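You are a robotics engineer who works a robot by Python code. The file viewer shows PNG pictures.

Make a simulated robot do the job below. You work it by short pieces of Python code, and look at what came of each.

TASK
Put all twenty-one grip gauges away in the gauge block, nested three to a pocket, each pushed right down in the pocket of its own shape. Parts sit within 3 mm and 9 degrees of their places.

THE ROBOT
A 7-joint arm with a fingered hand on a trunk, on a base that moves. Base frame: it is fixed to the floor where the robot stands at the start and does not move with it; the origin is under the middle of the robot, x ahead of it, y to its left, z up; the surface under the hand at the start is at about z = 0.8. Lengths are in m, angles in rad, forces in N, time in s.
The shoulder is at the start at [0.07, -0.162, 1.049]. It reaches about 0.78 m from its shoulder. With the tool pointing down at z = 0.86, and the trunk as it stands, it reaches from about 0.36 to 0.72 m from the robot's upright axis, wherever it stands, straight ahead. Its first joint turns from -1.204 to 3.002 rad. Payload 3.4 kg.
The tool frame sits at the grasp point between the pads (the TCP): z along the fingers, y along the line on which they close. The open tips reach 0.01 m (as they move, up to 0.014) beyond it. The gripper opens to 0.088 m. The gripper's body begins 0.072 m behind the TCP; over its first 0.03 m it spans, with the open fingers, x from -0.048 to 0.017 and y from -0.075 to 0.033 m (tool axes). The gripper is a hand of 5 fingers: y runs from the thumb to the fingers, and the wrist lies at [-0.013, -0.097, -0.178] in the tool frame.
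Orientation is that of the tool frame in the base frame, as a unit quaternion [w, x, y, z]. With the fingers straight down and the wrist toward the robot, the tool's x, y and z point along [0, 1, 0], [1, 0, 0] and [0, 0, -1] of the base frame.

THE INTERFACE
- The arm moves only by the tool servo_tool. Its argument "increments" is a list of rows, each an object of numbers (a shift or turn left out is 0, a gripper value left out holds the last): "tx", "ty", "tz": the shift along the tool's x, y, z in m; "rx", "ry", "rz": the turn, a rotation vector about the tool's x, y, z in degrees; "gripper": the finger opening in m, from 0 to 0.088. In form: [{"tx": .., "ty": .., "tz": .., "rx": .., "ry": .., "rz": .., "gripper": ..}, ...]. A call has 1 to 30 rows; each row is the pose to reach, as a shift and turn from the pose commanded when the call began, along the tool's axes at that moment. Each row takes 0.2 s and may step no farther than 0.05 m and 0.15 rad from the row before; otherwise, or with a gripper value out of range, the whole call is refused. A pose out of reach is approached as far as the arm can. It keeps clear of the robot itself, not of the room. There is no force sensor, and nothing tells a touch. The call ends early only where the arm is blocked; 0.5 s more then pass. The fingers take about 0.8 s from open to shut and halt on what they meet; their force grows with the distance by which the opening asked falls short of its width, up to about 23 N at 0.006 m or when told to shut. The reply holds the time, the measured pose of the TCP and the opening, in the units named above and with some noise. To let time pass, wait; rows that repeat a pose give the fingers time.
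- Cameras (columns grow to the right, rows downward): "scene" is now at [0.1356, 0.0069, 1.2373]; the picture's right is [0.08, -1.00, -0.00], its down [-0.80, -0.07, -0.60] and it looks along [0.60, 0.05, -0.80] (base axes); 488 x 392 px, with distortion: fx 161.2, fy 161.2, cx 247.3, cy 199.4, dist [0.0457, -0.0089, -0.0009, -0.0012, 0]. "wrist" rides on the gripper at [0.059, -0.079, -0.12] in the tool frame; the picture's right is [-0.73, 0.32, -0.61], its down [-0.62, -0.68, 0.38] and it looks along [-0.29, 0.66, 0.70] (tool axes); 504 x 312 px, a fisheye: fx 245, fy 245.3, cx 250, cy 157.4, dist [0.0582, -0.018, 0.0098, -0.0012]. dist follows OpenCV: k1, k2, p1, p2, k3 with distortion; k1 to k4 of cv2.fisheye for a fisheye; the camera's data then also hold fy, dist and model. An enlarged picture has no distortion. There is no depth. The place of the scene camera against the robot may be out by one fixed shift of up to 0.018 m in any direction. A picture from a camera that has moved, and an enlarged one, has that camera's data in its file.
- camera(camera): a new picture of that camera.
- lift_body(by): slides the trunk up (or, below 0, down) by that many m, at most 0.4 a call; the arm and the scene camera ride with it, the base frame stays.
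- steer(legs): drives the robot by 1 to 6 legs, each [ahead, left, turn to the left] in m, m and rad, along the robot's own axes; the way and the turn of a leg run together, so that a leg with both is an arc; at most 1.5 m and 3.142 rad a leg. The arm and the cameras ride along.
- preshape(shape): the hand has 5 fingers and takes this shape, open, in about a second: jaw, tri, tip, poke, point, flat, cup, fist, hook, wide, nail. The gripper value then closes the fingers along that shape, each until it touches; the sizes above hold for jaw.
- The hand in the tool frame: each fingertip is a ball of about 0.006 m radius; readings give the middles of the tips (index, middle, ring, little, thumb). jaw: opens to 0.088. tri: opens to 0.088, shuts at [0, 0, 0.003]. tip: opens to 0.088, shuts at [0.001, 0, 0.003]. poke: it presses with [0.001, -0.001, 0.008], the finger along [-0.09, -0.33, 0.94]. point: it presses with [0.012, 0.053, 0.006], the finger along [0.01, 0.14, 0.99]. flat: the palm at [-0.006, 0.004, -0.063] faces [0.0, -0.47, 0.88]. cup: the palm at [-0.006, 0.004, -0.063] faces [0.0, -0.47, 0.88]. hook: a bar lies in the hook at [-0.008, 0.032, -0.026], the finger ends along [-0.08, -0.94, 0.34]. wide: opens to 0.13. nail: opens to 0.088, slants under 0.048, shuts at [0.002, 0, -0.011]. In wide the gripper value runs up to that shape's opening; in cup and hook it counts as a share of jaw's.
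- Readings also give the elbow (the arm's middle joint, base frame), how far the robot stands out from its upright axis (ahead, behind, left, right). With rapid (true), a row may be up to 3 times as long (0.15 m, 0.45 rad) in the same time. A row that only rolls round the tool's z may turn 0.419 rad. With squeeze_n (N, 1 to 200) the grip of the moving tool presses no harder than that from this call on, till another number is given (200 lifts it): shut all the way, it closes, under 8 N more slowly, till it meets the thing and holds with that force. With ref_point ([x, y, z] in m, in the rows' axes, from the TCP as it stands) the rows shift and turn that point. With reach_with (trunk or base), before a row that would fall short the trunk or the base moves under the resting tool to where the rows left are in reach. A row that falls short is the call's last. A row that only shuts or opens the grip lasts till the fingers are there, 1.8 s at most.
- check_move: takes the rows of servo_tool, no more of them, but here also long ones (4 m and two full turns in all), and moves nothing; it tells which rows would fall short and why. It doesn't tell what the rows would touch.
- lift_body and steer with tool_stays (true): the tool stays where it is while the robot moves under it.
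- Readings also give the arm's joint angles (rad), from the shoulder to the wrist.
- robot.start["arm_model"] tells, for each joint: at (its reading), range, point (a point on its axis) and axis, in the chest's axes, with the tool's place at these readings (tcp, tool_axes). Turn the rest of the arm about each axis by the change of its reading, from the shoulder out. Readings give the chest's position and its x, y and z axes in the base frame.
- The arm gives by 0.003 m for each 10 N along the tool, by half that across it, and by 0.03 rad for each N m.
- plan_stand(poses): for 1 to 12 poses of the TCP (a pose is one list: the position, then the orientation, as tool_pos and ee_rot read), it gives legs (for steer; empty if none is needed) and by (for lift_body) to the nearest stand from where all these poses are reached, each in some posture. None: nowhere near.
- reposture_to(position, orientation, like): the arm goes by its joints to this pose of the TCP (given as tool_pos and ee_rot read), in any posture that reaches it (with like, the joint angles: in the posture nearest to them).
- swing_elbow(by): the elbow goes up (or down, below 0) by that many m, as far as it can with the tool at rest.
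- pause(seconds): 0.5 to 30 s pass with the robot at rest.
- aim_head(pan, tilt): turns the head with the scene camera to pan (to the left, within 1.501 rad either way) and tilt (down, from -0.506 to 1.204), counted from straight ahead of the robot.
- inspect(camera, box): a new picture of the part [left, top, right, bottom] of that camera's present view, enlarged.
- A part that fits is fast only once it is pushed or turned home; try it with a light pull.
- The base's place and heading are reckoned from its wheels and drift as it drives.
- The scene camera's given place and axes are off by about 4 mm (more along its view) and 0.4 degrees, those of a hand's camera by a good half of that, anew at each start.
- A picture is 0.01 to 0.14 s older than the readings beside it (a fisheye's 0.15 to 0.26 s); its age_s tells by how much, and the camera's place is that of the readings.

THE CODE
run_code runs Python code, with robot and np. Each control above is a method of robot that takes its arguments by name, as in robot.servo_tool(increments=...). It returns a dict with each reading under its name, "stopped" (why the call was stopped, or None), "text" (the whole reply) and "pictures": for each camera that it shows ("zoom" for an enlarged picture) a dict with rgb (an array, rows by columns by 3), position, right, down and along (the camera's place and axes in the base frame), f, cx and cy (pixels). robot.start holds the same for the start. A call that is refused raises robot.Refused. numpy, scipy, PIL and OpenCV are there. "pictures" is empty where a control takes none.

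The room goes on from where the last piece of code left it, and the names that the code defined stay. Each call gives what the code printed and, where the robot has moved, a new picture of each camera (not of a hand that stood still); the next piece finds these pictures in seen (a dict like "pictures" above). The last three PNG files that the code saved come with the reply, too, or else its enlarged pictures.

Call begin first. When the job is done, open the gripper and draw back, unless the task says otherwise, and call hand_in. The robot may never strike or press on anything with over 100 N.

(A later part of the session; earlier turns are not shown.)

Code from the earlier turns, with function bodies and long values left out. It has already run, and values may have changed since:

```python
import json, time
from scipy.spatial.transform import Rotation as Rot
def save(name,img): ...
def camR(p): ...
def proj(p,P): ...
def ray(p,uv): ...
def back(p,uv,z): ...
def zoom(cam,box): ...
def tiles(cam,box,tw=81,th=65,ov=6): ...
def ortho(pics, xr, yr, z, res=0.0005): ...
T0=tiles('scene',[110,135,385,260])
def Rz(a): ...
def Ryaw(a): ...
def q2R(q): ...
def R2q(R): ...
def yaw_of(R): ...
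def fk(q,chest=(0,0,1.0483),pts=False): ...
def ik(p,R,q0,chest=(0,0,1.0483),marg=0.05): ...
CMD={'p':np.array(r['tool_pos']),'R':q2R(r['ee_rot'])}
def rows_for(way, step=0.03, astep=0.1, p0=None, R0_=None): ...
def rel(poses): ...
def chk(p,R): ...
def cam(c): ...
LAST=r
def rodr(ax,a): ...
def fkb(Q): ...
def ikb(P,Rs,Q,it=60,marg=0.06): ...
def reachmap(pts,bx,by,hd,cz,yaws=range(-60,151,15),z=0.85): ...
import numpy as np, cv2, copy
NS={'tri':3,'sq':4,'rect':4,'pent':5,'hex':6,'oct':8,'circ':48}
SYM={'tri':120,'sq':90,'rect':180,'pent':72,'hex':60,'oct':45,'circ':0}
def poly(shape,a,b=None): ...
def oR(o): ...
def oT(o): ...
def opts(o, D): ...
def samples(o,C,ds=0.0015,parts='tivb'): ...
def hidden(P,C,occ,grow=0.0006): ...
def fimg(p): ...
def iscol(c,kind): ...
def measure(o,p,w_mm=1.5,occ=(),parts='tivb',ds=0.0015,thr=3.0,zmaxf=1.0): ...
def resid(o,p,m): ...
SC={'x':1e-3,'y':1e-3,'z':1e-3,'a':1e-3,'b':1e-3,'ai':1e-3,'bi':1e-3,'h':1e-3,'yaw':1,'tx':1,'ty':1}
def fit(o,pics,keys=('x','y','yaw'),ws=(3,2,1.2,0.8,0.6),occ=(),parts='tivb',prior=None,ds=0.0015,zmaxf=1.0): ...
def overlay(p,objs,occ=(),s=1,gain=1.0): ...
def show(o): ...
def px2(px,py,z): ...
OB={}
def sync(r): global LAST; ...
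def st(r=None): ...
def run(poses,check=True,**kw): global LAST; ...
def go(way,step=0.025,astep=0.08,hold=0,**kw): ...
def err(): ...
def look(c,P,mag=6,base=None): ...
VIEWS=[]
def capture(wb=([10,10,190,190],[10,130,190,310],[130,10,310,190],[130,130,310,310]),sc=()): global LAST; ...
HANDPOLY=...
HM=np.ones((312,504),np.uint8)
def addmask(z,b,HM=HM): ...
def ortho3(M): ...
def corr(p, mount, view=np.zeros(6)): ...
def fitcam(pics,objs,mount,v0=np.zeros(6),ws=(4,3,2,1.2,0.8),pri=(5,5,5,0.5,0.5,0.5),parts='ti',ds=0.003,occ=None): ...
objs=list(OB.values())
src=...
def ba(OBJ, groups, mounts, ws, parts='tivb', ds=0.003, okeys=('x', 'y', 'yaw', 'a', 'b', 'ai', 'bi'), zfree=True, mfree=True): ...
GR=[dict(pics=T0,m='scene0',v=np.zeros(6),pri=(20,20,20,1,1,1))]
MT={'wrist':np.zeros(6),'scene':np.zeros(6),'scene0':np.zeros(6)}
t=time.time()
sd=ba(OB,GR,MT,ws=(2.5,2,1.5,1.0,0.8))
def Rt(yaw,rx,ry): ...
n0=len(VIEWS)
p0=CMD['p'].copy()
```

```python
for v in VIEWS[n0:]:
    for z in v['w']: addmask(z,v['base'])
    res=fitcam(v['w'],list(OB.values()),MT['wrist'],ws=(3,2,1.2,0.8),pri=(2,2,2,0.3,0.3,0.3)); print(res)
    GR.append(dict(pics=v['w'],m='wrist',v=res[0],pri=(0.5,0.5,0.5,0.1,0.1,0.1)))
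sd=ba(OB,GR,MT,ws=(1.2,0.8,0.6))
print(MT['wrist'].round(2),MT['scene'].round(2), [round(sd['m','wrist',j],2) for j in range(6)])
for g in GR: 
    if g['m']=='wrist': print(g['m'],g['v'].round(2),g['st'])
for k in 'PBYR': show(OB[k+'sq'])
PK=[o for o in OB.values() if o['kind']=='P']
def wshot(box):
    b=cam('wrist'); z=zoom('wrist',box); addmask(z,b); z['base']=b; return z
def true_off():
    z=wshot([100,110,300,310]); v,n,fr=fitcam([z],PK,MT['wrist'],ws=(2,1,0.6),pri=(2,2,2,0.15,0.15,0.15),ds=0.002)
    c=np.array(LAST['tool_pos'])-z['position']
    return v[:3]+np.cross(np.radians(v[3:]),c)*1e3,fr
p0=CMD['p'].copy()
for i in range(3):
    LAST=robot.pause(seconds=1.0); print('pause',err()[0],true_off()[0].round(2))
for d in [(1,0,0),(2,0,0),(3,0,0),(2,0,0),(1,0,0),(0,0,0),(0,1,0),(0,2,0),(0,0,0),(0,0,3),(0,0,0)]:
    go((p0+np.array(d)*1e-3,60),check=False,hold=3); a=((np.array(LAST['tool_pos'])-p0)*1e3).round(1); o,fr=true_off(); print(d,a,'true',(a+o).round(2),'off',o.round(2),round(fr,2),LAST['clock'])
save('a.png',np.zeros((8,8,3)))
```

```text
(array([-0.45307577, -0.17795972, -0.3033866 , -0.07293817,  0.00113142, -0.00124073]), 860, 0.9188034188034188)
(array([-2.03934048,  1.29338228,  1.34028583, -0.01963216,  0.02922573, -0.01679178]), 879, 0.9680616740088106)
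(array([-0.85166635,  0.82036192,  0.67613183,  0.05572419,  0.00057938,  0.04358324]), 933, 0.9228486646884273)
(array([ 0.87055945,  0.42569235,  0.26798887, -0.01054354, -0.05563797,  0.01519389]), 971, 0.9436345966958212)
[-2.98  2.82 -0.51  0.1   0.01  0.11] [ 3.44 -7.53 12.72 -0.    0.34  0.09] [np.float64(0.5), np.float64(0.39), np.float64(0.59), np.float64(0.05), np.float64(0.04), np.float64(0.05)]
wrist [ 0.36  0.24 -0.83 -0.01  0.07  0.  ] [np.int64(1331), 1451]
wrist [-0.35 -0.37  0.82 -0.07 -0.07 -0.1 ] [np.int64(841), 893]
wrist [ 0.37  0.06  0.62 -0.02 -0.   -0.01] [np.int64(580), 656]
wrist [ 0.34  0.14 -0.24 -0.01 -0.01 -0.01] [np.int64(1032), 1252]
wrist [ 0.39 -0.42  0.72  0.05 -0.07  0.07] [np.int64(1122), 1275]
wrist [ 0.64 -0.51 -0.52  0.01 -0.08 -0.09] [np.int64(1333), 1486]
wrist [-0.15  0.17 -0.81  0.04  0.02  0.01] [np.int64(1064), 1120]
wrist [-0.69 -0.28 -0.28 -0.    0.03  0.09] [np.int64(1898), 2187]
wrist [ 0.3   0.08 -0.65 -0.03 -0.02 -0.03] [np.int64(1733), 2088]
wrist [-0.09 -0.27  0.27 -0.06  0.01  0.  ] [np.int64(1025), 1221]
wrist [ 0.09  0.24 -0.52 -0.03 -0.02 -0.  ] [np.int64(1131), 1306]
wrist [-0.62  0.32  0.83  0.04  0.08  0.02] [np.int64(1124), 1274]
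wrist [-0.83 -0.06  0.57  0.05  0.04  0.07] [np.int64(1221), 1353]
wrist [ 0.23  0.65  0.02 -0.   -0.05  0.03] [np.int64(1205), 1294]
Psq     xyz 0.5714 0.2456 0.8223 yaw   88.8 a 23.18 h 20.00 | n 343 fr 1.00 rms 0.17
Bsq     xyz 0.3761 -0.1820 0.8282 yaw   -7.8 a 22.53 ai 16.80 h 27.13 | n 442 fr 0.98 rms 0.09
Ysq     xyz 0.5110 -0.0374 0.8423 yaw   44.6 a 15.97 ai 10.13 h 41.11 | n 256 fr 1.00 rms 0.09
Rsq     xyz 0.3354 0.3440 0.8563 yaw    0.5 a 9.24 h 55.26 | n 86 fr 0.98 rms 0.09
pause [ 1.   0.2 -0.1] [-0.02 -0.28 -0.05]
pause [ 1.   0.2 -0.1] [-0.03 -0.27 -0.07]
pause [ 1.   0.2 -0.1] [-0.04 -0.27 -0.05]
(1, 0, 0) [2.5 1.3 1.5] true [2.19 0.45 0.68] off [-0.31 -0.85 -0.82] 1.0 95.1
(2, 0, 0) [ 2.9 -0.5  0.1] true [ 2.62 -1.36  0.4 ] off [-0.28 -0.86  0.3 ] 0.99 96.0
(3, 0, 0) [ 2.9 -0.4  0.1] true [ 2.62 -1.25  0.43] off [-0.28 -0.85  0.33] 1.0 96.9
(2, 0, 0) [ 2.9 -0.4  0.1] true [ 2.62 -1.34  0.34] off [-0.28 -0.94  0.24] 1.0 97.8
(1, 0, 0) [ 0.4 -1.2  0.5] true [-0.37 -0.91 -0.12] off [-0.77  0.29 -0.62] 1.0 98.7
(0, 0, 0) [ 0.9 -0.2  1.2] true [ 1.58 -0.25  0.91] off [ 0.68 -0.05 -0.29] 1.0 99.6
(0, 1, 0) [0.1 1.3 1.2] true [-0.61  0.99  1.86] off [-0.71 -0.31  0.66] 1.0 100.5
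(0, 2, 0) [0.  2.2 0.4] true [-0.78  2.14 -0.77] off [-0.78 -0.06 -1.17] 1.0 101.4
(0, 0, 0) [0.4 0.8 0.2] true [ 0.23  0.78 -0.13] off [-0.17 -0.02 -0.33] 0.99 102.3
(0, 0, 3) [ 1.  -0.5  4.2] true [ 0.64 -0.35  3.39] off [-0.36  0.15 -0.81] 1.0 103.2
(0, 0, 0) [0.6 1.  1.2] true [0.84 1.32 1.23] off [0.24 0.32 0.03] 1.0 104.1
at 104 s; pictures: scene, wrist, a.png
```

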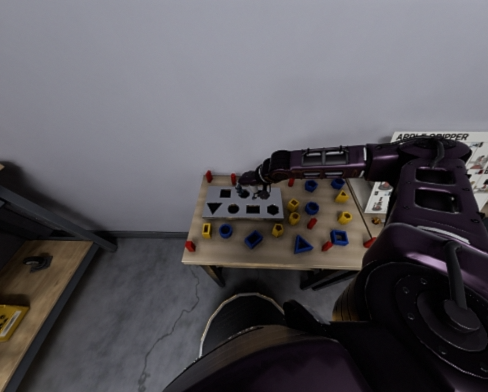

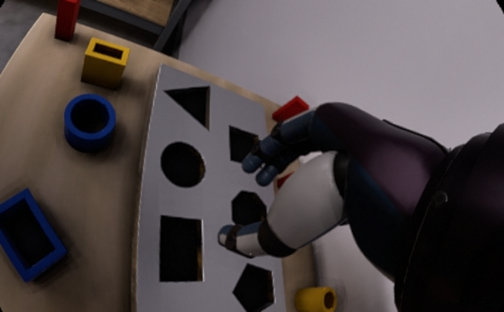

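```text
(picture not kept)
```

```python
Rs=[];ts=[]
for v in VIEWS:
    p,R=v['tool']; b=v['base']; Rs.append(R.T@ortho3(camR(b).T)); ts.append(R.T@(b['position']-p))
RM=ortho3(np.mean(Rs,0)); TM=np.mean(ts,0); print(TM,np.std(ts,0),RM)
def toolpose(b):
    R=ortho3(camR(b).T)@RM.T; return b['position']-R@TM,R
def drawtips(im,pc,tp,tips,s=1):
    p,R=tp
    for t in tips:
        P=p+R@np.array(t); d=P-pc['position']; d/=np.linalg.norm(d); e1=np.cross(d,[0,0,1.]); e1/=np.linalg.norm(e1); e2=np.cross(d,e1)
        a=np.linspace(0,2*np.pi,24)[:,None]; uv=proj(pc,P+0.006*(np.cos(a)*e1+np.sin(a)*e2))*s
        for u in uv: cv2.circle(im,(int(u[0]),int(u[1])),1,(255,0,255),-1)
    return im
z=wshot([195,140,325,270]); pc=corr(z,MT['wrist']); tp=toolpose(z['base'])
im1=drawtips(overlay(pc,[],gain=0.7),pc,tp,LAST['fingertips'])
zs=look('scene',np.array(LAST['tool_pos'])+[0,0,0.03],6); ps=corr(zs,MT['scene'])
im2=drawtips(overlay(ps,[],gain=0.6,s=504/392),ps,tp,LAST['fingertips'],504/392)
save('a.png',np.hstack([im1,im2[:504]]))
for o in OB.values(): show(o)
```

```text
[ 0.05876013 -0.07973778 -0.12168942] [0.00084795 0.00052871 0.00075936] [[-0.72595626 -0.62394457 -0.28927612]
 [ 0.32324882 -0.68082107  0.65726165]
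 [-0.60704011  0.38363504  0.69593567]]
Rrect   xyz 0.6619 0.3274 0.8563 yaw  160.7 a 13.55 b 5.81 h 55.26 | n 54 fr 0.93 rms 0.06
Rhex    xyz 0.6486 0.2146 0.8563 yaw   -9.3 a 9.84 h 55.26 | n 35 fr 0.97 rms 0.14
Roct    xyz 0.6370 -0.0485 0.8563 yaw   42.5 a 10.34 h 55.26 | n 29 fr 0.91 rms 0.10
Rpent   xyz 0.4242 -0.0917 0.8563 yaw   15.9 a 9.26 h 55.26 | n 68 fr 0.85 rms 0.14
Rtri    xyz 0.3374 -0.1216 0.8563 yaw   70.2 a 5.78 h 55.26 | n 50 fr 0.94 rms 0.06
Rcirc   xyz 0.3538 -0.2757 0.8563 yaw    0.0 a 9.87 h 55.26 | n 51 fr 0.94 rms 0.06
Rsq     xyz 0.3354 0.3440 0.8563 yaw    0.5 a 9.24 h 55.26 | n 86 fr 0.98 rms 0.09
Ycirc   xyz 0.6590 0.0571 0.8423 yaw    0.0 a 16.47 ai 10.37 h 41.11 | n 188 fr 0.98 rms 0.13
Ysq     xyz 0.5110 -0.0374 0.8423 yaw   44.6 a 15.97 ai 10.13 h 41.11 | n 256 fr 1.00 rms 0.09
Yoct    xyz 0.4490 -0.0315 0.8423 yaw  -19.3 a 17.04 ai 11.11 h 41.11 | n 162 fr 0.73 rms 0.20
Ypent   xyz 0.3998 0.0372 0.8423 yaw   63.6 a 15.95 ai 10.18 h 41.11 | n 388 fr 1.00 rms 0.08
Yrect   xyz 0.3959 0.2976 0.8423 yaw    1.6 a 20.33 b 12.42 ai 14.67 bi 6.63 h 41.11 | n 276 fr 1.00 rms 0.09
Ytri    xyz 0.5546 -0.2453 0.8423 yaw   49.5 a 12.41 ai 6.64 h 41.11 | n 206 fr 0.88 rms 0.14
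Yhex    xyz 0.4530 -0.2252 0.8423 yaw    7.7 a 16.49 ai 10.59 h 41.11 | n 217 fr 0.99 rms 0.11
Bcirc   xyz 0.3983 0.2309 0.8282 yaw    0.0 a 23.02 ai 17.17 h 27.13 | n 303 fr 0.97 rms 0.13
Brect   xyz 0.3665 0.1269 0.8282 yaw  131.4 a 26.85 b 19.06 ai 21.27 bi 13.29 h 27.13 | n 371 fr 0.92 rms 0.08
Btri    xyz 0.3453 -0.0419 0.8282 yaw   73.4 a 18.99 ai 13.33 h 27.13 | n 278 fr 1.00 rms 0.04
Bsq     xyz 0.3761 -0.1820 0.8282 yaw   -7.8 a 22.53 ai 16.80 h 27.13 | n 442 fr 0.98 rms 0.09
Boct    xyz 0.5016 -0.1141 0.8282 yaw   28.3 a 23.57 ai 17.66 h 27.13 | n 311 fr 1.00 rms 0.10
Bpent   xyz 0.6228 -0.1365 0.8282 yaw   10.4 a 22.52 ai 16.69 h 27.13 | n 247 fr 0.97 rms 0.16
Bhex    xyz 0.6366 -0.2607 0.8282 yaw   46.4 a 23.16 ai 17.09 h 27.13 | n 225 fr 0.97 rms 0.14
Psq     xyz 0.5714 0.2456 0.8223 yaw   88.8 a 23.18 h 20.00 | n 343 fr 1.00 rms 0.17
Poct    xyz 0.5697 0.1656 0.8223 yaw   -1.2 a 24.11 h 20.00 | n 192 fr 1.00 rms 0.12
Ppent   xyz 0.5681 0.0857 0.8223 yaw   -1.2 a 23.24 h 20.00 | n 261 fr 1.00 rms 0.13
Ptri    xyz 0.5032 0.2870 0.8223 yaw   -1.2 a 19.68 h 20.00 | n 333 fr 0.92 rms 0.09
Pcirc   xyz 0.4926 0.2072 0.8223 yaw    0.0 a 23.65 h 20.00 | n 126 fr 1.00 rms 0.11
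Prect   xyz 0.4910 0.1273 0.8223 yaw   88.9 a 27.79 b 19.68 h 20.00 | n 244 fr 1.00 rms 0.06
Phex    xyz 0.4893 0.0473 0.8223 yaw   28.7 a 23.69 h 20.00 | n 369 fr 1.00 rms 0.11
at 104 s; pictures: a.png
```

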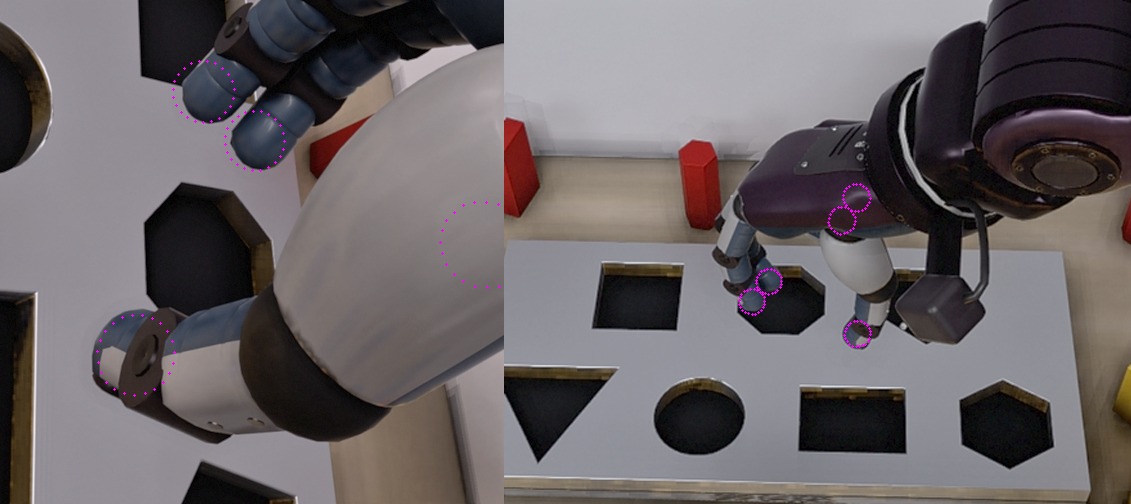

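```python
gw=[g for g in GR if g['m']=='wrist']
for v,g in zip(VIEWS,gw):
    b=v['base']; p1,R1=toolpose(b); p,R=v['tool']
    Rv=Rot.from_rotvec(np.radians(g['v'][3:])).as_matrix()
    Rtrue=Rv@R1; ptrue=b['position']+g['v'][:3]*1e-3-Rtrue@TM
    pf,Rf=fk(v['q']*1.0,(0,0,0)); 
    print('true-camder',((ptrue-p1)*1e3).round(1),'true-reading',((ptrue-p)*1e3).round(1),'true-cmd',((ptrue-v['cmd'][0])*1e3).round(1),'rot',np.degrees(Rot.from_matrix(Rtrue@R.T).as_rotvec()).round(2),np.degrees(Rot.from_matrix(Rtrue@v['cmd'][1].T).as_rotvec()).round(2))
```

```text
true-camder [ 0.2  0.2 -1. ] true-reading [ 0.1 -0.1  1. ] true-cmd [-1.5  0.3  0. ] rot [-0.07  0.   -0.03] [ 0.2  -0.24  0.05]
true-camder [-0.3 -0.7  1. ] true-reading [-0.7  0.5 -0.3] true-cmd [-0.3  0.7  0.5] rot [ 0.06 -0.1  -0.08] [0.23 0.06 0.  ]
true-camder [ 0.4 -0.   0.6] true-reading [-0.2  0.4  0.7] true-cmd [1.4 0.3 0.5] rot [ 0.   -0.01  0.01] [ 0.07 -0.16 -0.17]
true-camder [ 0.4  0.1 -0.2] true-reading [ 0.1  0.3 -1. ] true-cmd [-0.5  0.5  0.6] rot [-0.04 -0.01  0.05] [-0.05  0.22 -0.14]
true-camder [ 0.4 -0.2  0.9] true-reading [-0.2 -1.1  0.3] true-cmd [-2.9 -0.8  0.6] rot [0.   0.06 0.05] [-0.    0.18 -0.14]
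true-camder [ 0.8 -0.7 -0.4] true-reading [-0.4  0.7 -0.6] true-cmd [ 0.6  0.8 -0.4] rot [-0.02  0.06 -0.11] [ 0.04 -0.09 -0.14]
true-camder [-0.2  0.3 -0.9] true-reading [ 0.7 -0.6 -0.7] true-cmd [-0.4  1.8 -1.5] rot [-0.02  0.03  0.03] [ 0.22  0.12 -0.02]
true-camder [-0.8 -0.1 -0.3] true-reading [-0.1  0.3  0.3] true-cmd [ 1.7 -1.1  0. ] rot [-0.03 -0.02 -0.04] [ 0.2  -0.37 -0.22]
true-camder [ 0.4 -0.  -0.7] true-reading [-0.1  0.1 -1.3] true-cmd [-0.9 -0.6  0.3] rot [-0.1  -0.03  0.03] [ 0.24 -0.14 -0.2 ]
true-camder [-0.1 -0.4  0.2] true-reading [ 0.1 -0.   0.1] true-cmd [ 1.4 -1.7  1. ] rot [-0.01  0.07  0.11] [-0.01  0.07  0.12]
true-camder [ 0.1  0.2 -0.5] true-reading [0.2 1.1 0.7] true-cmd [-0.   0.3 -0.6] rot [ 0.03 -0.11  0.  ] [0.06 0.14 0.06]
true-camder [-0.8  0.4  0.8] true-reading [ 0.4 -0.5 -0.1] true-cmd [ 0.7 -0.9 -0.1] rot [-0.01 -0.   -0.08] [-0.27  0.15 -0.13]
true-camder [-1.   0.2  0.6] true-reading [ 0.3 -0.3  0.4] true-cmd [-0.4  0.2 -0.2] rot [0.02 0.03 0.01] [-0.25 -0.05  0.06]
true-camder [0.3 0.7 0.1] true-reading [ 0.5 -0.6  0.2] true-cmd [-0.   0.2 -0.2] rot [-0.01 -0.01  0.08] [ 0.05 -0.11 -0.12]
at 104 s; pictures: none, as the robot has not moved
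```

```python
def truepose(z,v):
    b=z['base']; p1,R1=toolpose(b); R=Rot.from_rotvec(np.radians(v[3:])).as_matrix()@R1
    return b['position']+v[:3]*1e-3-R@TM,R
def true_now():
    z=wshot([100,110,300,310]); v,n,fr=fitcam([z],PK,MT['wrist'],ws=(2,1,0.6),pri=(2,2,2,0.15,0.15,0.15),ds=0.002)
    return truepose(z,v)
p0=CMD['p'].copy()
for d in [(0,0,0),(0.5,0,0),(1,0,0),(1.5,0,0),(2,0,0),(3,0,0),(2.5,0,0),(2,0,0),(1,0,0),(0,0,0),(0,0.5,0),(0,1,0),(0,1.5,0),(0,2,0),(0,1,0),(0,0,0),(0,0,-1),(0,0,-2),(0,0,-3),(0,0,-5),(0,0,-8),(0,0,-12),(0,0,-16)]:
    go((p0+np.array(d)*1e-3,60),check=False,hold=1); p,R=true_now(); print(d,'true',((p-p0)*1e3).round(2),'err',((p-CMD['p'])*1e3).round(2),np.degrees(Rot.from_matrix(R@CMD['R'].T).as_rotvec()).round(2))
save('a.png',np.zeros((8,8,3)))
```

```text
(0, 0, 0) true [0.43 1.29 1.26] err [0.43 1.29 1.26] [-0.   -0.23 -0.12]
(0.5, 0, 0) true [0.47 1.25 1.27] err [-0.03  1.25  1.27] [ 0.01 -0.21 -0.11]
(1, 0, 0) true [1.33 0.52 0.86] err [0.33 0.52 0.86] [ 0.01 -0.2  -0.11]
(1.5, 0, 0) true [2.26 0.8  0.49] err [0.76 0.8  0.49] [ 0.02 -0.23 -0.1 ]
(2, 0, 0) true [1.6  0.92 0.29] err [-0.4   0.92  0.29] [ 0.01 -0.22 -0.11]
(3, 0, 0) true [ 2.48  0.19 -0.08] err [-0.52  0.19 -0.08] [ 0.01 -0.22 -0.12]
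(2.5, 0, 0) true [ 2.47  0.19 -0.07] err [-0.03  0.19 -0.07] [ 0.01 -0.22 -0.12]
(2, 0, 0) true [ 2.31  0.49 -0.5 ] err [ 0.31  0.49 -0.5 ] [ 0.01 -0.22 -0.12]
(1, 0, 0) true [ 2.23  0.65 -0.7 ] err [ 1.23  0.65 -0.7 ] [ 0.   -0.23 -0.12]
(0, 0, 0) true [ 1.17  0.79 -0.91] err [ 1.17  0.79 -0.91] [ 0.01 -0.23 -0.12]
(0, 0.5, 0) true [-0.07  1.29 -0.12] err [-0.07  0.79 -0.12] [-0.01 -0.2  -0.12]
(0, 1, 0) true [-0.3   1.06 -0.26] err [-0.3   0.06 -0.26] [ 0.02 -0.22 -0.11]
(0, 1.5, 0) true [-0.39  1.38 -0.67] err [-0.39 -0.12 -0.67] [-0.01 -0.21 -0.12]
(0, 2, 0) true [-0.46  2.81 -1.1 ] err [-0.46  0.81 -1.1 ] [-0.02 -0.25 -0.11]
(0, 1, 0) true [-0.73  1.24 -0.76] err [-0.73  0.24 -0.76] [ 0.01 -0.26 -0.14]
(0, 0, 0) true [-0.34  1.16 -1.26] err [-0.34  1.16 -1.26] [ 0.02 -0.21 -0.11]
(0, 0, -1) true [-0.53  0.62 -0.95] err [-0.53  0.62  0.05] [-0.   -0.26 -0.13]
(0, 0, -2) true [-0.63  0.8  -2.11] err [-0.63  0.8  -0.11] [-0.   -0.24 -0.12]
(0, 0, -3) true [-0.65  0.38 -2.32] err [-0.65  0.38  0.68] [ 0.03 -0.26 -0.12]
(0, 0, -5) true [-0.88  0.19 -3.82] err [-0.88  0.19  1.18] [ 0.01 -0.22 -0.11]
(0, 0, -8) true [-0.93  0.62 -7.37] err [-0.93  0.62  0.63] [ 0.01 -0.19 -0.1 ]
(0, 0, -12) true [ -0.27   0.8  -10.41] err [-0.27  0.8   1.59] [-0.02 -0.22 -0.1 ]
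(0, 0, -16) true [ -0.15   0.   -14.08] err [-0.15  0.    1.92] [ 0.01 -0.25 -0.1 ]
at 117 s; pictures: scene, wrist, a.png
```

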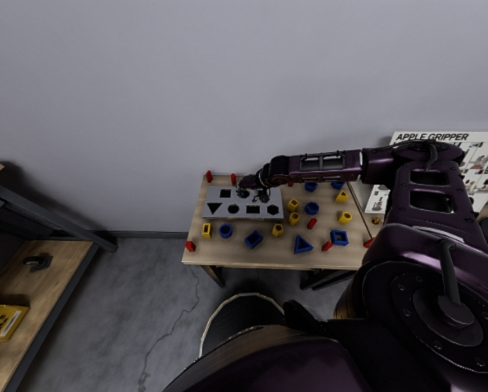

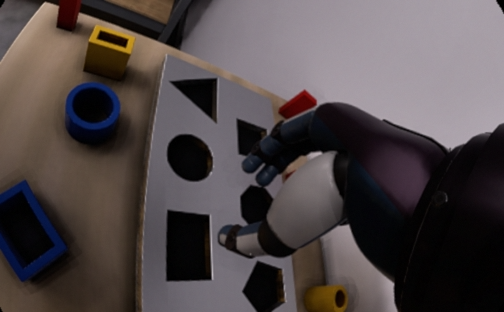

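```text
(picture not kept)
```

```python
go(([0.47,0.12,0.95],75))
bs=cam('scene'); z=zoom('scene',[90,200,210,296]); pc=corr(z,MT['scene'])
im=overlay(pc,[],gain=0.6)
for x in (0.70,0.72,0.74,0.76):
    for y in np.arange(0.4,1.3,0.05):
        u=proj(pc,[x+0.021*y,y,0])[0]; cv2.circle(im,(int(u[0]),int(u[1])),1,(0,255,0) if x==0.70 else (255,255,0),-1)
save('a.png',cv2.resize(im,None,fx=2,fy=2,interpolation=cv2.INTER_CUBIC))
WZ=pc
print(back(corr(robot.start['pictures']['scene'],MT['scene0'],GR[0]['v']),[[358,203],[400,90]],0.801))
p=corr(robot.start['pictures']['scene'],MT['scene0'],GR[0]['v']); d=ray(p,[[400,90]])[0]
for x in (0.66,0.70): print(p['position']+d*(x-p['position'][0])/d[0])
```

```text
[[ 0.48903935 -0.32715881  0.801     ]
 [ 1.42008675 -0.86157896  0.801     ]]
[ 0.66       -0.34222746  1.05857087]
[ 0.7        -0.36955863  1.04501606]
at 118 s; pictures: scene, wrist, a.png
```

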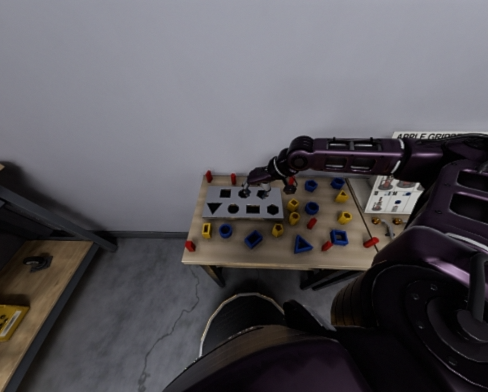

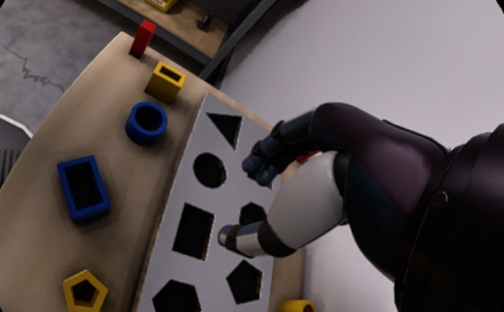

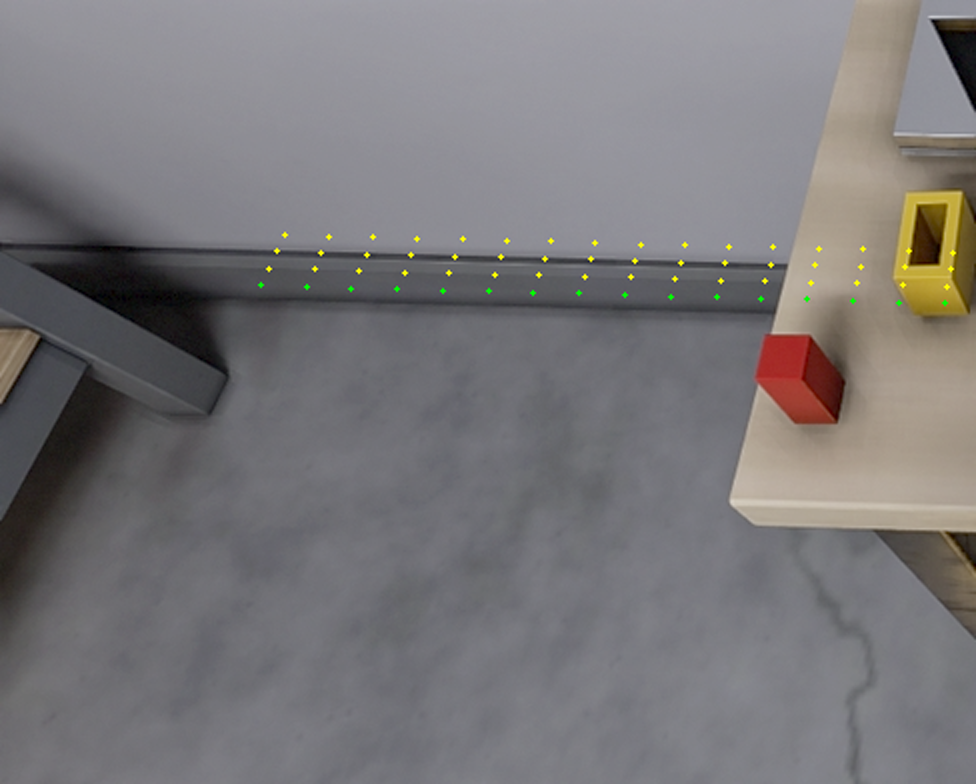

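```python
def toolview(pc,tp,plane='yz',off=0.0,res=0.0003):
    p,R=tp
    a=np.arange(-0.11,0.09,res); b=np.arange(-0.13,0.03,res); A,B=np.meshgrid(a,b)
    L=np.stack([np.full(A.shape,off),-A-0.02,B],-1) if plane=='yz' else np.stack([A,np.full(A.shape,off),B],-1)
    uv=proj(pc,L.reshape(-1,3)@R.T+p).reshape(A.shape+(2,)).astype(np.float32)
    im=cv2.remap(overlay(pc,[],gain=0.6),uv[...,0],uv[...,1],cv2.INTER_CUBIC)
    for t in np.arange(-0.08,0.081,0.02):
        u=int(((-t-0.02 if plane=='yz' else t)+0.11)/res); cv2.line(im,(u,0),(u,im.shape[0]),(0,200,0),1); cv2.putText(im,'%d'%round(t*1000),(u+2,im.shape[0]-5),0,0.4,(255,255,0))
    for t in np.arange(-0.12,0.021,0.02):
        u=int((t+0.13)/res); cv2.line(im,(0,u),(im.shape[1],u),(0,200,0),1); cv2.putText(im,'%d'%round(t*1000),(2,u-2),0,0.4,(255,255,0))
    return im
for ry in (30,-30):
    R=Rt(90,0,ry); print(ry,R[:,0].round(2),R[:,2].round(2))
R=Rt(90,0,30); 
if R[2,0]<0: R=Rt(90,0,-30)
print(chk([0.42,0.19,1.12],R)['text'][:300])
go([([0.45,0.17,1.05],85,0.06),([0.42,0.19,1.12],R,0.06)],hold=2); st()
LAST=robot.aim_head(pan=-0.33,tilt=0.65)
p,R=np.array(LAST['tool_pos']),q2R(LAST['ee_rot'])
zs=look('scene',p-R[:,2]*0.05,4); ps=corr(zs,MT['scene']); print(R.T@(ps['position']-p))
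save('a.png',toolview(ps,(p,R))); print(LAST['fingertips'])
```

```text
30 [-0.87  0.    0.5 ] [-0.5   0.   -0.87]
-30 [-0.87  0.   -0.5 ] [ 0.5  -0.   -0.87]
every row is in reach
fingertips at the last pose, as now bent (base frame): [[0.412, 0.216, 1.121], [0.424, 0.216, 1.113], [0.461, 0.184, 1.149], [0.472, 0.183, 1.15], [0.419, 0.163, 1.118]]
t 120.9 tool [0.4192, 0.1915, 1.1207] yaw 90.3 tilt [-28.6  -0.2] g 0.0587 q [1.716, 1.045, -1.492, 1.805, 2.344, -1.272, -0.218] elb [0.4018, -0.1347, 1.222] chz 1.1905  
[ 0.36274295 -0.02895498 -0.11824729]
[[0.0072, 0.0355, 0.0032], [-0.0076, 0.0354, 0.0047], [-0.0208, -0.006, -0.0463], [-0.0312, -0.0075, -0.0524], [0.0006, -0.0363, 0.0021]]
at 122 s; pictures: scene, wrist, a.png
```

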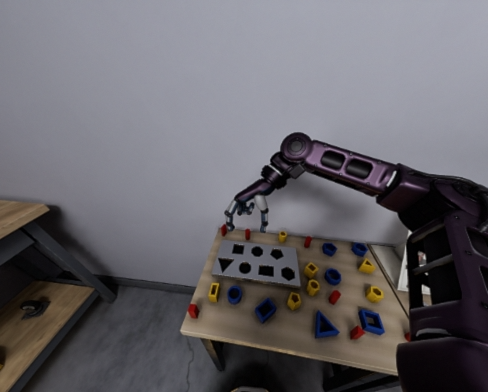

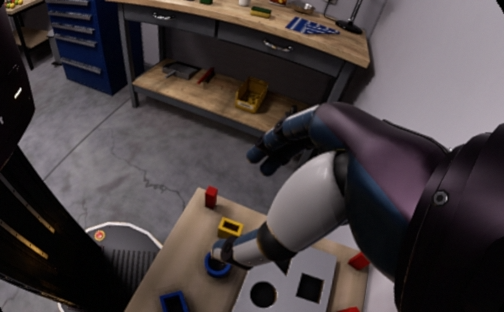

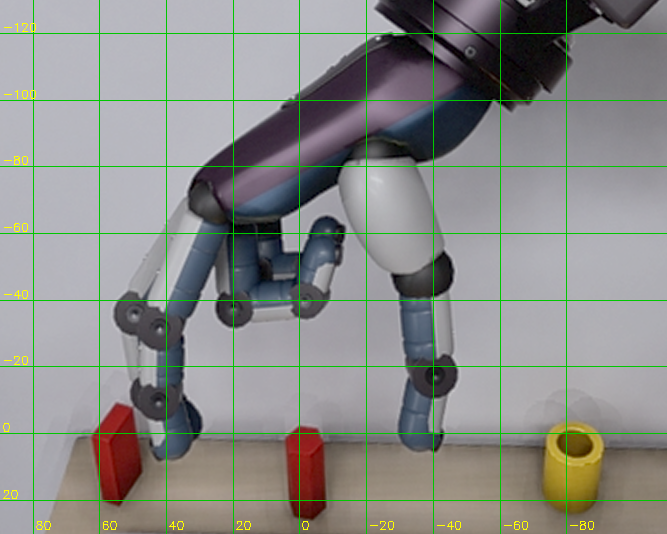

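```python
src=r'''
def iscol(c,kind):
    r,g,b=c[...,0],c[...,1],c[...,2]
    if kind=='R': return (r>1.6*g)&(r>1.5*b)&(r>25)
    if kind=='Y': return (r>1.7*b)&(g>1.45*b)&(r>35)
    if kind=='B': return (b>1.8*r)&(b>1.48*g)&(b>26)
    return np.ones(r.shape,bool)
def chain(ps,rs,n=4):
    out=[]
    for a,b,ra,rb in zip(ps[:-1],ps[1:],rs[:-1],rs[1:]):
        for s in np.linspace(0,1,n,endpoint=False): out.append([*(np.array(a)*(1-s)+np.array(b)*s),ra*(1-s)+rb*s])
    out.append([*ps[-1],rs[-1]]); return out
def hand(g=None,tips=None):
    if tips is None:
        t=g/2+0.006; tips=[[0.0072,t,0.003],[-0.0072,t,0.0035],0,0,[0,-t,0.0025]]
    i,m,th=[np.array(tips[k]) for k in (0,1,4)]; S=[]
    S+=chain([i,[i[0],i[1]+0.006+0.1*(0.036-i[1]),-0.009],[0.008,0.043+0.55*(i[1]-0.036),-0.031],[0.009,0.028,-0.07]],[0.006,0.0068,0.007,0.008])
    S+=chain([m,[m[0],m[1]+0.008+0.1*(0.036-m[1]),-0.008],[-0.007,0.051+0.55*(m[1]-0.036),-0.031],[-0.007,0.028,-0.072]],[0.006,0.0068,0.007,0.008])
    S+=chain([th,[th[0],th[1]-0.004-0.15*(0.036+th[1]),-0.017],[0,-0.037+0.35*(th[1]+0.036),-0.048],[0,-0.027,-0.068],[0,-0.022,-0.085]],[0.0065,0.0075,0.009,0.013,0.011])
    S+=chain([[-0.021,-0.006,-0.046],[-0.021,-0.001,-0.035],[-0.022,0.021,-0.033],[-0.022,0.025,-0.07]],[0.006,0.007,0.007,0.008])
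    S+=chain([[-0.031,-0.007,-0.052],[-0.032,-0.003,-0.04],[-0.035,0.014,-0.04],[-0.039,0.018,-0.07]],[0.006,0.007,0.007,0.009])
    for x in (-0.036,-0.014,0.008): S+=chain([[x,0.022,-0.075],[x,-0.03,-0.10]],[0.012,0.014])
    S+=chain([[-0.013,-0.05,-0.115],[-0.013,-0.097,-0.178]],[0.033,0.045])
    S.append([0.062,-0.088,-0.13,0.028])
    return np.array(S)
def sdist(o,P):
    p=(P-oT(o))@oR(o); V=poly(o['shape'],o['a'],o.get('b')); E=np.roll(V,-1,0)-V
    d=p[:,None,:2]-V[None]; t=np.clip(np.einsum('nij,ij->ni',d,E)/(E**2).sum(1),0,1)
    de=np.linalg.norm(d-t[...,None]*E,axis=2).min(1); ins=((d[...,0]*E[:,1]-d[...,1]*E[:,0])<0).all(1)
    dz=np.maximum(p[:,2],-o['h']-p[:,2])
    return np.where(ins,np.where(dz>0,dz,np.maximum(dz,-de)),np.hypot(de,np.maximum(dz,0)))
def clear(p,R,g,skip=(),objs=None):
    S=hand(g); P=S[:,:3]@R.T+p; out=[(float((0.70+0.021*P[:,1]-P[:,0]-S[:,3]).min()),'wall'),(float((P[:,2]-S[:,3]-0.801).min()),'table')]
    for o in (objs or OB.values()):
        if o['kind']=='P' or o['name'] in skip or (o['kind']!='K' and np.hypot(o['x']-p[0],o['y']-p[1])>0.17): continue
        out.append((float((sdist(o,P)-S[:,3]).min()),o['name']))
    out.sort(); return out
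def gwidth(o,psi):
    V=poly(o['shape'],o['a'],o.get('b'))@Rz(o['yaw'])[:2,:2].T; u=np.array([np.cos(np.radians(psi)),np.sin(np.radians(psi))]); s=V@u
    return s.min(),s.max()
'''
open('fitlib4.py','w').write(src); exec(src)
K=dict(name='K',kind='K',shape='rect',x=0.530,y=0.1665,z=OB['Psq']['z'],yaw=88.8,a=0.160,b=0.077,h=0.021)
pics=[corr(p,MT[g['m']],g['v']) for g in GR for p in g['pics']]
K=fit(K,pics,('x','y','yaw','a','b'),ws=(4,3,2,1,0.6),parts='t',occ=list(OB.values()),ds=0.004); show(K); OB['K']=K
def cands(n):
    o=OB[n]; P=OB['P'+o['shape']]; sh=o['shape']
    if sh=='circ': L=[(a,'') for a in range(-15,121,15)]
    else:
        s={'rect':90,'tri':60,'pent':36}.get(sh,SYM[sh]); L=[]
        for k in range(-8,9):
            a=o['yaw']+k*s
            if -35<a<145: L.append((a,{'rect':('long','short'),'tri':('flat','notch'),'pent':('flat','notch')}.get(sh,('',''))[k%2]))
    s=''
    for a,tag in L:
        lo,hi=gwidth(o,a); c=oT(o)+np.array([np.cos(np.radians(a)),np.sin(np.radians(a)),0])*(lo+hi)/2-[0,0,0.004]
        cl=clear(c,Ryaw(a),hi-lo+0.012,skip=[n])[0]; s+=' | %.0f %s %.0f %s'%(a,tag,cl[0]*1000,cl[1])
    print(n,s)
for k in 'BYR':
    for sh in NS: cands(k+sh)
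```

```text
K       xyz 0.5307 0.1664 0.8223 yaw   88.8 a 159.79 b 77.99 h 21.00 | n 5445 fr 0.95 rms 0.15
Btri  | 13 notch 14 table | 73 flat 12 Rtri | 133 notch 14 table
Bsq  | -8  14 table | 82  14 table
Brect  | 41 short 14 table | 131 long 14 table
Bpent  | -26 notch 14 table | 10 flat 14 table | 46 notch 14 table | 82 flat 14 table | 118 notch -29 wall
Bhex  | -14  3 wall | 46  4 wall | 106  -29 wall
Boct  | -17  14 table | 28  14 table | 73  6 Ysq | 118  14 table
Bcirc  | -15  11 K | 0  9 K | 15  9 K | 30  11 K | 45  14 table | 60  8 Yrect | 75  5 Yrect | 90  1 Yrect | 105  0 Yrect | 120  3 Yrect
Ytri  | -11 notch 16 Bhex | 49 flat 28 table | 109 notch 28 table
Ysq  | 45  17 K | 135  12 Yoct
Yrect  | 2 long 23 K | 92 short 14 Bcirc
Ypent  | -8 flat 19 K | 28 notch 17 K | 64 flat 28 table | 100 notch 25 Brect | 136 flat 24 K
Yhex  | 8  28 table | 68  28 table | 128  28 table
Yoct  | -19  -1 Ysq | 26  6 Ysq | 71  10 K | 116  12 K
Ycirc  | -15  -9 wall | 0  -12 wall | 15  -12 wall | 30  -9 wall | 45  -11 wall | 60  -12 wall | 75  -10 wall | 90  -18 wall | 105  -42 wall | 120  -64 wall
Rtri  | 10 notch 32 Bsq | 70 flat 26 Btri | 130 notch 24 Btri
Rsq  | 1  27 Yrect | 91  36 Yrect
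Rrect  | -19 long -3 wall | 71 short -8 wall
Rpent  | -20 notch 33 Boct | 16 flat 25 Yoct | 52 notch 17 Yoct | 88 flat 18 Yoct | 124 notch 25 Yoct
Rhex  | -9  7 wall | 51  2 wall | 111  -37 wall
Roct  | -3  12 wall | 42  9 wall | 87  6 wall | 132  -59 wall
Rcirc  | -15  42 table | 0  42 table | 15  42 table | 30  42 table | 45  42 table | 60  42 table | 75  42 table | 90  42 table | 105  42 table | 120  42 table
at 122 s; pictures: none, as the robot has not moved
```

```python
src=r'''
def handmask(z,pc,tp,tips,grow=0.0012):
    S=hand(tips=tips)[:39+13]; p,R=tp; P=S[:,:3]@R.T+p; m=np.ones(z['rgb'].shape[:2],np.uint8)
    a=np.linspace(0,2*np.pi,16,endpoint=False)[:,None]
    for c,r in zip(P,S[:,3]):
        d=c-pc['position']; d/=np.linalg.norm(d); e1=np.cross(d,[0,0,1.]); e1/=np.linalg.norm(e1); e2=np.cross(d,e1)
        cv2.fillConvexPoly(m,np.clip(proj(pc,c+(r+grow)*(np.cos(a)*e1+np.sin(a)*e2)),-3000,3000).astype(np.int32),0)
    return m.astype(bool)
HM2=np.ones((312,504),np.uint8); cv2.fillPoly(HM2,[np.array([(300,104),(390,108),(470,134),(504,112),(504,312),(388,312),(342,236),(300,250),(272,230),(276,200),(296,170),(318,150)],np.int32)],0)
def wsnap(P,half):
    b=cam('wrist'); u,v=proj(corr(b,MT['wrist']),P)[0]
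    l=int(np.clip(u-half,0,504-2*half)); t=int(np.clip(v-half,0,312-2*half))
    z=zoom('wrist',[l,t,l+2*half,t+2*half]); addmask(z,b,HM2); z['base']={k:v for k,v in b.items() if k not in('rgb','_f')}
    z['m0']=z['mask']; z['m1']=z['mask']&handmask(z,corr(z,MT['wrist']),toolpose(b),LAST['fingertips']); z['mask']=z['m1']
    return z
def near(P,d,skip=()): return [o for o in OB.values() if o['name'] not in skip and (o['kind']=='K' or np.hypot(o['x']-P[0],o['y']-P[1])<d) and not o.get('covered')]
def locate(P,skip=(),held=None,half=105,ws=(2.5,1.5,0.8,0.5)):
    z=wsnap(P,half); objs=near(P,0.16,skip); occ=[o for o in objs if o['kind']!='K']+([held] if held else [])
    v,n,fr=fitcam([z],objs,MT['wrist'],ws=ws,pri=(0.8,0.8,0.8,0.08,0.08,0.08),parts='tiv',ds=0.002,occ=occ)
    return z,v,n,fr
def attach(o,tp):
    p,R=tp; return (R.T@(oT(o)-p),R.T@oR(o))
def posed(o,G,tp):
    p,R=tp; t=p+R@G[0]; Ro=R@G[1]; zz=Ro[:,2]; ax=np.cross([0,0,1.],zz); s=np.linalg.norm(ax)
    rv=ax/s*np.arcsin(s) if s>1e-9 else np.zeros(3); M=Rot.from_rotvec(-rv).as_matrix()@Ro
    return dict(o,x=t[0],y=t[1],z=t[2],tx=np.degrees(rv[0]),ty=np.degrees(rv[1]),yaw=np.degrees(np.arctan2(M[1,0],M[0,0])))
def wrap(a,s): return (a+s/2)%s-s/2 if s else 0.0
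def now(): return np.array(LAST['tool_pos']),q2R(LAST['ee_rot'])
H={}
def hover(n,psi,depth=0.0065,tilt=(0,0),margin=0.013,safe=0.915,off=(0,0),notch=0.0):
    o=OB[n]; lo,hi=gwidth(o,psi); R=Rt(psi,*tilt); u=np.array([np.cos(np.radians(psi)),np.sin(np.radians(psi)),0]); w=np.array([-u[1],u[0],0])
    hi-=notch
    c=oT(o)+u*((lo+hi)/2+off[1])+w*off[0]-[0,0,depth]-R[:,2]*0.003; g=min(0.088,hi-lo+margin)
    H.clear(); H.update(n=n,R=R,c=c,g=g,w=hi-lo,psi=psi,o0=dict(o))
    print('clear',[(round(d*1000,1),k) for d,k in clear(c,R,g,skip=[n])[:3]])
    way=[]
    if CMD['p'][2]<safe-0.002: way.append(([*CMD['p'][:2],safe],CMD['R']))
    way+=[([c[0],c[1],safe],R,g)]
    go(way); go((c+[0,0,depth+0.012],R,g),step=0.015,hold=1)
    return recheck()
def recheck():
    n=H['n']; o=OB[n]
    z,v,k,fr=locate(oT(o),half=80); pc=corr(z,MT['wrist'],v)
    q=fit(o,[pc],('x','y','yaw'),ws=(1.5,0.8,0.5),occ=near(oT(o),0.1,['K']),parts='tiv')
    tp=truepose(z,v); e=(tp[0]-CMD['p'])-(oT(q)-oT(o)); H['e']=e
    print('cam',v.round(2),k,round(fr,2),'hand err',(e*1e3).round(1),'part moved',((oT(q)-oT(o))*1e3).round(2),round(q['yaw']-o['yaw'],1),'fr %.2f'%q['frac'])
    H['im0']=drawtips(overlay(pc,[q],gain=0.8),pc,tp,[LAST['fingertips'][k] for k in (0,1,4)])
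    return q
def grab(sq=9,lift=0.012):
    c=H['c']-H['e']*0.8; R=H['R']
    go((c,R,H['g']),step=0.008,hold=1,check=False)
    go((c,R,0.0),squeeze_n=sq,hold=2,check=False); H['gc']=LAST['gripper_width']
    print('width %.1f expected %.1f'%(LAST['gripper_width']*1e3,H['w']*1e3),[LAST['fingertips'][k] for k in (0,1,4)])
    H['G']=attach(OB[H['n']],(H['c'],R))
    go((c+[0,0,lift],R),step=0.004,hold=1,check=False)
    return inhand(ws=(3,2,1.2,0.7,0.5,0.4))
def fitheld(z,v,ws=(1.5,0.8,0.5,0.4),occ=(),prior=None,extra=(),zmaxf=1.0):
    pc=corr(z,MT['wrist'],v); tp=truepose(z,v); pc['mask']=z['m0']&thumbmask(z,pc,tp)
    o=posed(H['o0'],H['G'],tp)
    q=fit(o,[pc]+list(extra),('x','y','z','yaw','tx','ty'),ws=ws,occ=occ,ds=0.001,prior=prior or dict(x=3,y=3,z=3,yaw=5,tx=4,ty=4),zmaxf=zmaxf)
    return q,pc,tp
def thumbmask(z,pc,tp,grow=0.001):
    S=hand(tips=LAST['fingertips'])[26:43]; p,R=tp; P=S[:,:3]@R.T+p; m=np.ones(z['rgb'].shape[:2],np.uint8)
    a=np.linspace(0,2*np.pi,16,endpoint=False)[:,None]
    for c,r in zip(P,S[:,3]):
        d=c-pc['position']; d/=np.linalg.norm(d); e1=np.cross(d,[0,0,1.]); e1/=np.linalg.norm(e1); e2=np.cross(d,e1)
        cv2.fillConvexPoly(m,np.clip(proj(pc,c+(r+grow)*(np.cos(a)*e1+np.sin(a)*e2)),-3000,3000).astype(np.int32),0)
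    return m.astype(bool)
def inhand(ws=(1.5,0.8,0.5,0.4)):
    o=posed(H['o0'],H['G'],now()); z=wsnap(oT(o)-[0,0,o['h']*0.4],62 if o['kind']=='B' else 54)
    q,pc,tp=fitheld(z,np.zeros(6),ws); G=attach(q,tp)
    print('in hand',(G[0]*1e3).round(2),'shift',((G[0]-H['G'][0])*1e3).round(2),'rot',np.degrees(Rot.from_matrix(G[1]@H['G'][1].T).as_rotvec()).round(1),'n',q['n'],'fr %.2f rms %.2f'%(q['frac'],q['rms']),{k:float(a) for k,a in q.get('sd',{}).items()})
    H['G']=G; H['im1']=overlay(pc,[q],gain=0.8); H['z']=z
    return q
'''
open('fitlib5.py','w').write(src); exec(src)
go(([0.45,0.2,1.0],60))
LAST=robot.aim_head(pan=-0.436,tilt=0.951)
hover('Bcirc',45); st(); save('a.png',H['im0'])
```

```text
clear [(13.9, 'Yrect'), (14.2, 'table'), (16.1, 'K')]
cam [ 1.    0.54  0.43  0.03 -0.08  0.02] 89 0.91 hand err [-1.5  2.2  0.4] part moved [0. 0. 0.] 0.0 fr 0.00
t 128.7 tool [0.3973, 0.2323, 0.8433] yaw 45.0 tilt [-0.2  0.1] g 0.0585 q [1.185, 0.838, -1.841, 2.253, 0.346, -1.143, 1.412] elb [0.4092, -0.0822, 1.0991] chz 1.1918
at 129 s; pictures: scene, wrist, a.png
```

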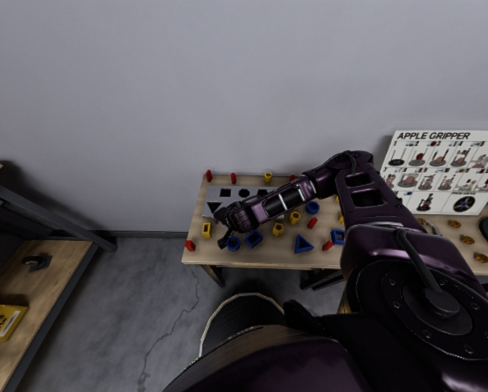

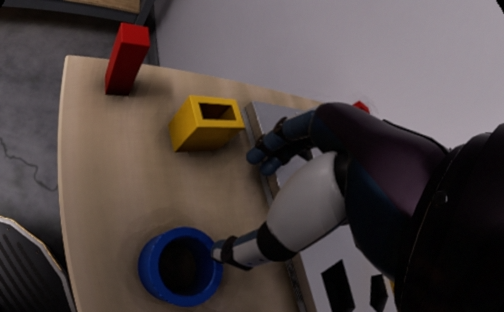

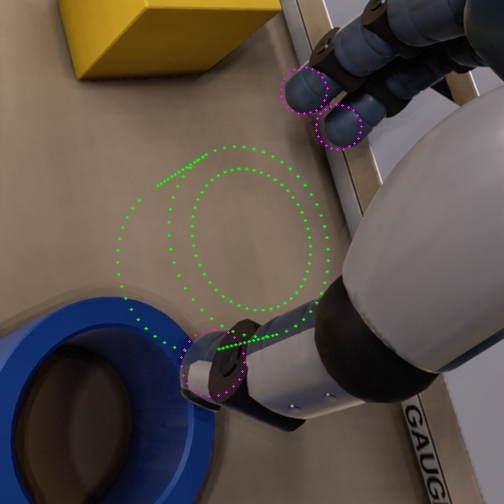

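```python
go(([*CMD['p'][:2],0.95],CMD['R']),step=0.015); st()
go(([0.55,0.05,1.05],60)); st()
def survey(box=(175,160,385,265)):
    T=tiles('scene',box); return [corr(p,MT['scene']) for p in T]
def ortho_ov(T,objs,z=0.801,res=0.0007,xr=(0.27,0.76),yr=(-0.34,0.42)):
    TT=[dict(p,rgb=overlay(p,objs,gain=0.8)) for p in T]
    return ortho(TT,xr,yr,z,res)
T=survey(); save('a.png',ortho_ov(T,list(OB.values())))
```

```text
t 130.8 tool [0.3976, 0.2311, 0.95] yaw 45.0 tilt [-0.2  0.1] g 0.0585 q [1.464, 0.894, -1.742, 2.438, 0.7, -1.272, 1.36] elb [0.4205, -0.0926, 1.1645] chz 1.1914  
t 133.4 tool [0.5492, 0.0471, 1.0502] yaw 60.1 tilt [-0.2  0.3] g 0.0585 q [1.686, 1.438, -1.571, 1.881, 1.735, -1.035, -0.182] elb [0.3239, -0.2263, 1.2002] chz 1.1912
at 133 s; pictures: scene, wrist, a.png
```

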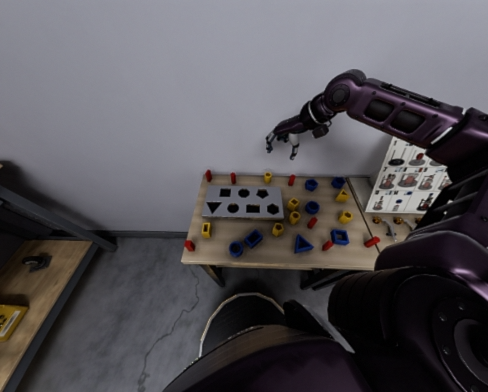

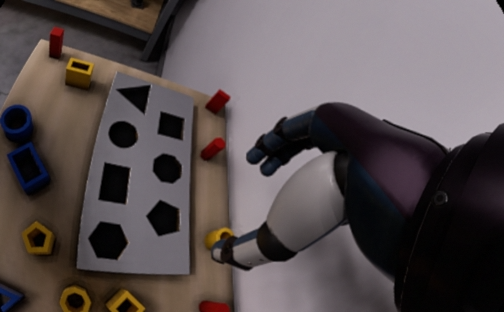

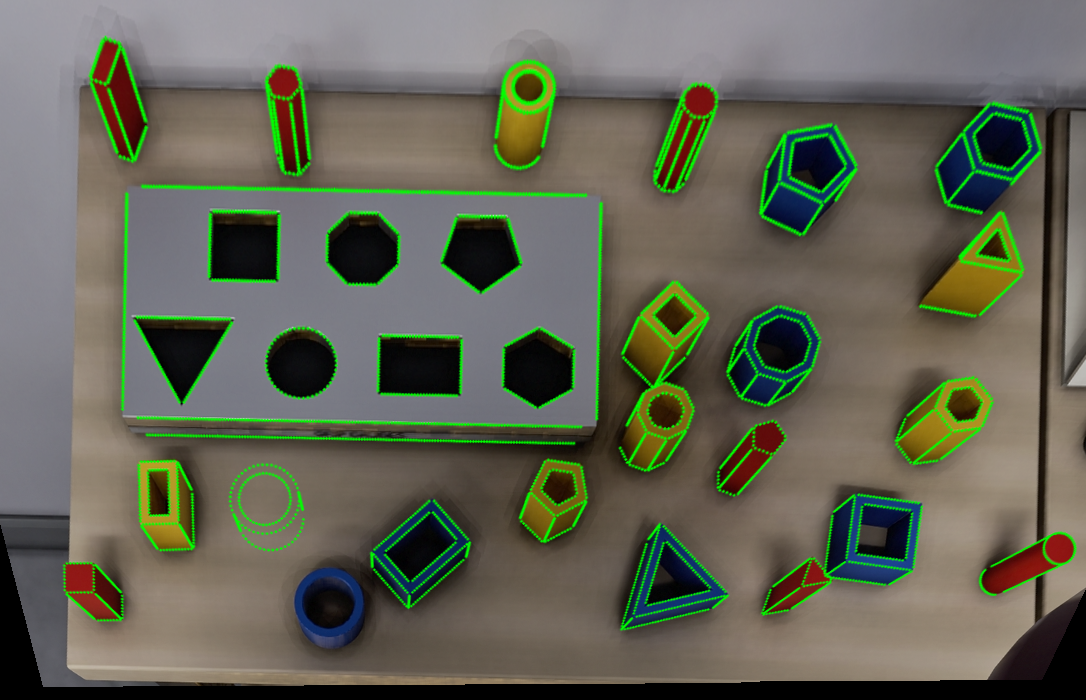

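```python
o=dict(OB['Bcirc'],x=0.328,y=0.188)
o=fit(o,T,('x','y'),ws=(5,4,3,2,1.2,0.8),occ=[OB['Brect']]); show(o); OB['Bcirc']=o; cands('Bcirc')
def hover(n,psi,depth=0.0065,tilt=(0,0),margin=0.013,safe=0.915,off=(0,0),notch=0.0):
    o=OB[n]; lo,hi=gwidth(o,psi); R=Rt(psi,*tilt); u=np.array([np.cos(np.radians(psi)),np.sin(np.radians(psi)),0]); w=np.array([-u[1],u[0],0])
    hi-=notch
    c=oT(o)+u*((lo+hi)/2+off[1])+w*off[0]-[0,0,depth]-R[:,2]*0.003; g=min(0.088,hi-lo+margin)
    H.clear(); H.update(n=n,R=R,c=c,g=g,w=hi-lo,psi=psi,o0=dict(o))
    cl=clear(c,R,g,skip=[n]); print('clear',[(round(d*1000,1),k) for d,k in cl[:3]])
    if cl[0][0]<0.002: raise RuntimeError('too tight')
    way=[]
    if CMD['p'][2]<safe-0.002: way.append(([*CMD['p'][:2],safe],CMD['R']))
    way+=[([c[0],c[1],safe],R,g)]
    go(way); recheck(100)
    go((c+[0,0,depth+0.014]-H['e']*0.5,R,g),step=0.012,hold=1)
    return recheck()
def recheck(half=80):
    n=H['n']; o=OB[n]
    z,v,k,fr=locate(oT(o),half=half); pc=corr(z,MT['wrist'],v)
    q=fit(o,[pc],('x','y','yaw'),ws=(1.5,0.8,0.5),occ=near(oT(o),0.1,['K']),parts='tiv')
    tp=truepose(z,v); e=(tp[0]-CMD['p'])-(oT(q)-oT(o)); H['e']=e
    print('cam',v.round(2),k,round(fr,2),'hand err',(e*1e3).round(1),'part moved',((oT(q)-oT(o))*1e3).round(2),round(q['yaw']-o['yaw'],1),'n',q['n'],'fr %.2f'%q['frac'])
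    H['im0']=drawtips(overlay(pc,[q],gain=0.8),pc,tp,[LAST['fingertips'][k] for k in (0,1,4)])
    if q['frac']<0.45 or np.abs(e).max()>0.005:
        save('a.png',H['im0']); raise RuntimeError('part not where expected')
    return q
hover('Bcirc',90); st(); save('a.png',H['im0'])
```

```text
Bcirc   xyz 0.3293 0.1882 0.8282 yaw    0.0 a 23.02 ai 17.17 h 27.13 | n 149 fr 0.81 rms 0.19
Bcirc  | -15  5 Brect | 0  14 table | 15  14 table | 30  14 table | 45  14 table | 60  14 table | 75  14 table | 90  9 Brect | 105  4 Brect | 120  1 Brect
clear [(9.0, 'Brect'), (14.2, 'table'), (54.9, 'Yrect')]
cam [ 0.05  0.04  0.06  0.01 -0.   -0.  ] 360 0.81 hand err [-3.   3.   0.8] part moved [-0.13 -0.01  0.  ] 0.0 n 109 fr 0.83
cam [ 0.74 -0.67 -0.03  0.05  0.03 -0.  ] 88 0.54 hand err [-0.3  1.6  0.3] part moved [-0.03 -0.01  0.  ] 0.0 n 85 fr 0.82
t 138.0 tool [0.3292, 0.1891, 0.8456] yaw 90.0 tilt [-0.1  0.1] g 0.0585 q [1.194, 1.072, -1.894, 2.342, 0.686, -0.648, 0.443] elb [0.3869, -0.1513, 1.1176] chz 1.1905
at 138 s; pictures: scene, wrist, a.png
```

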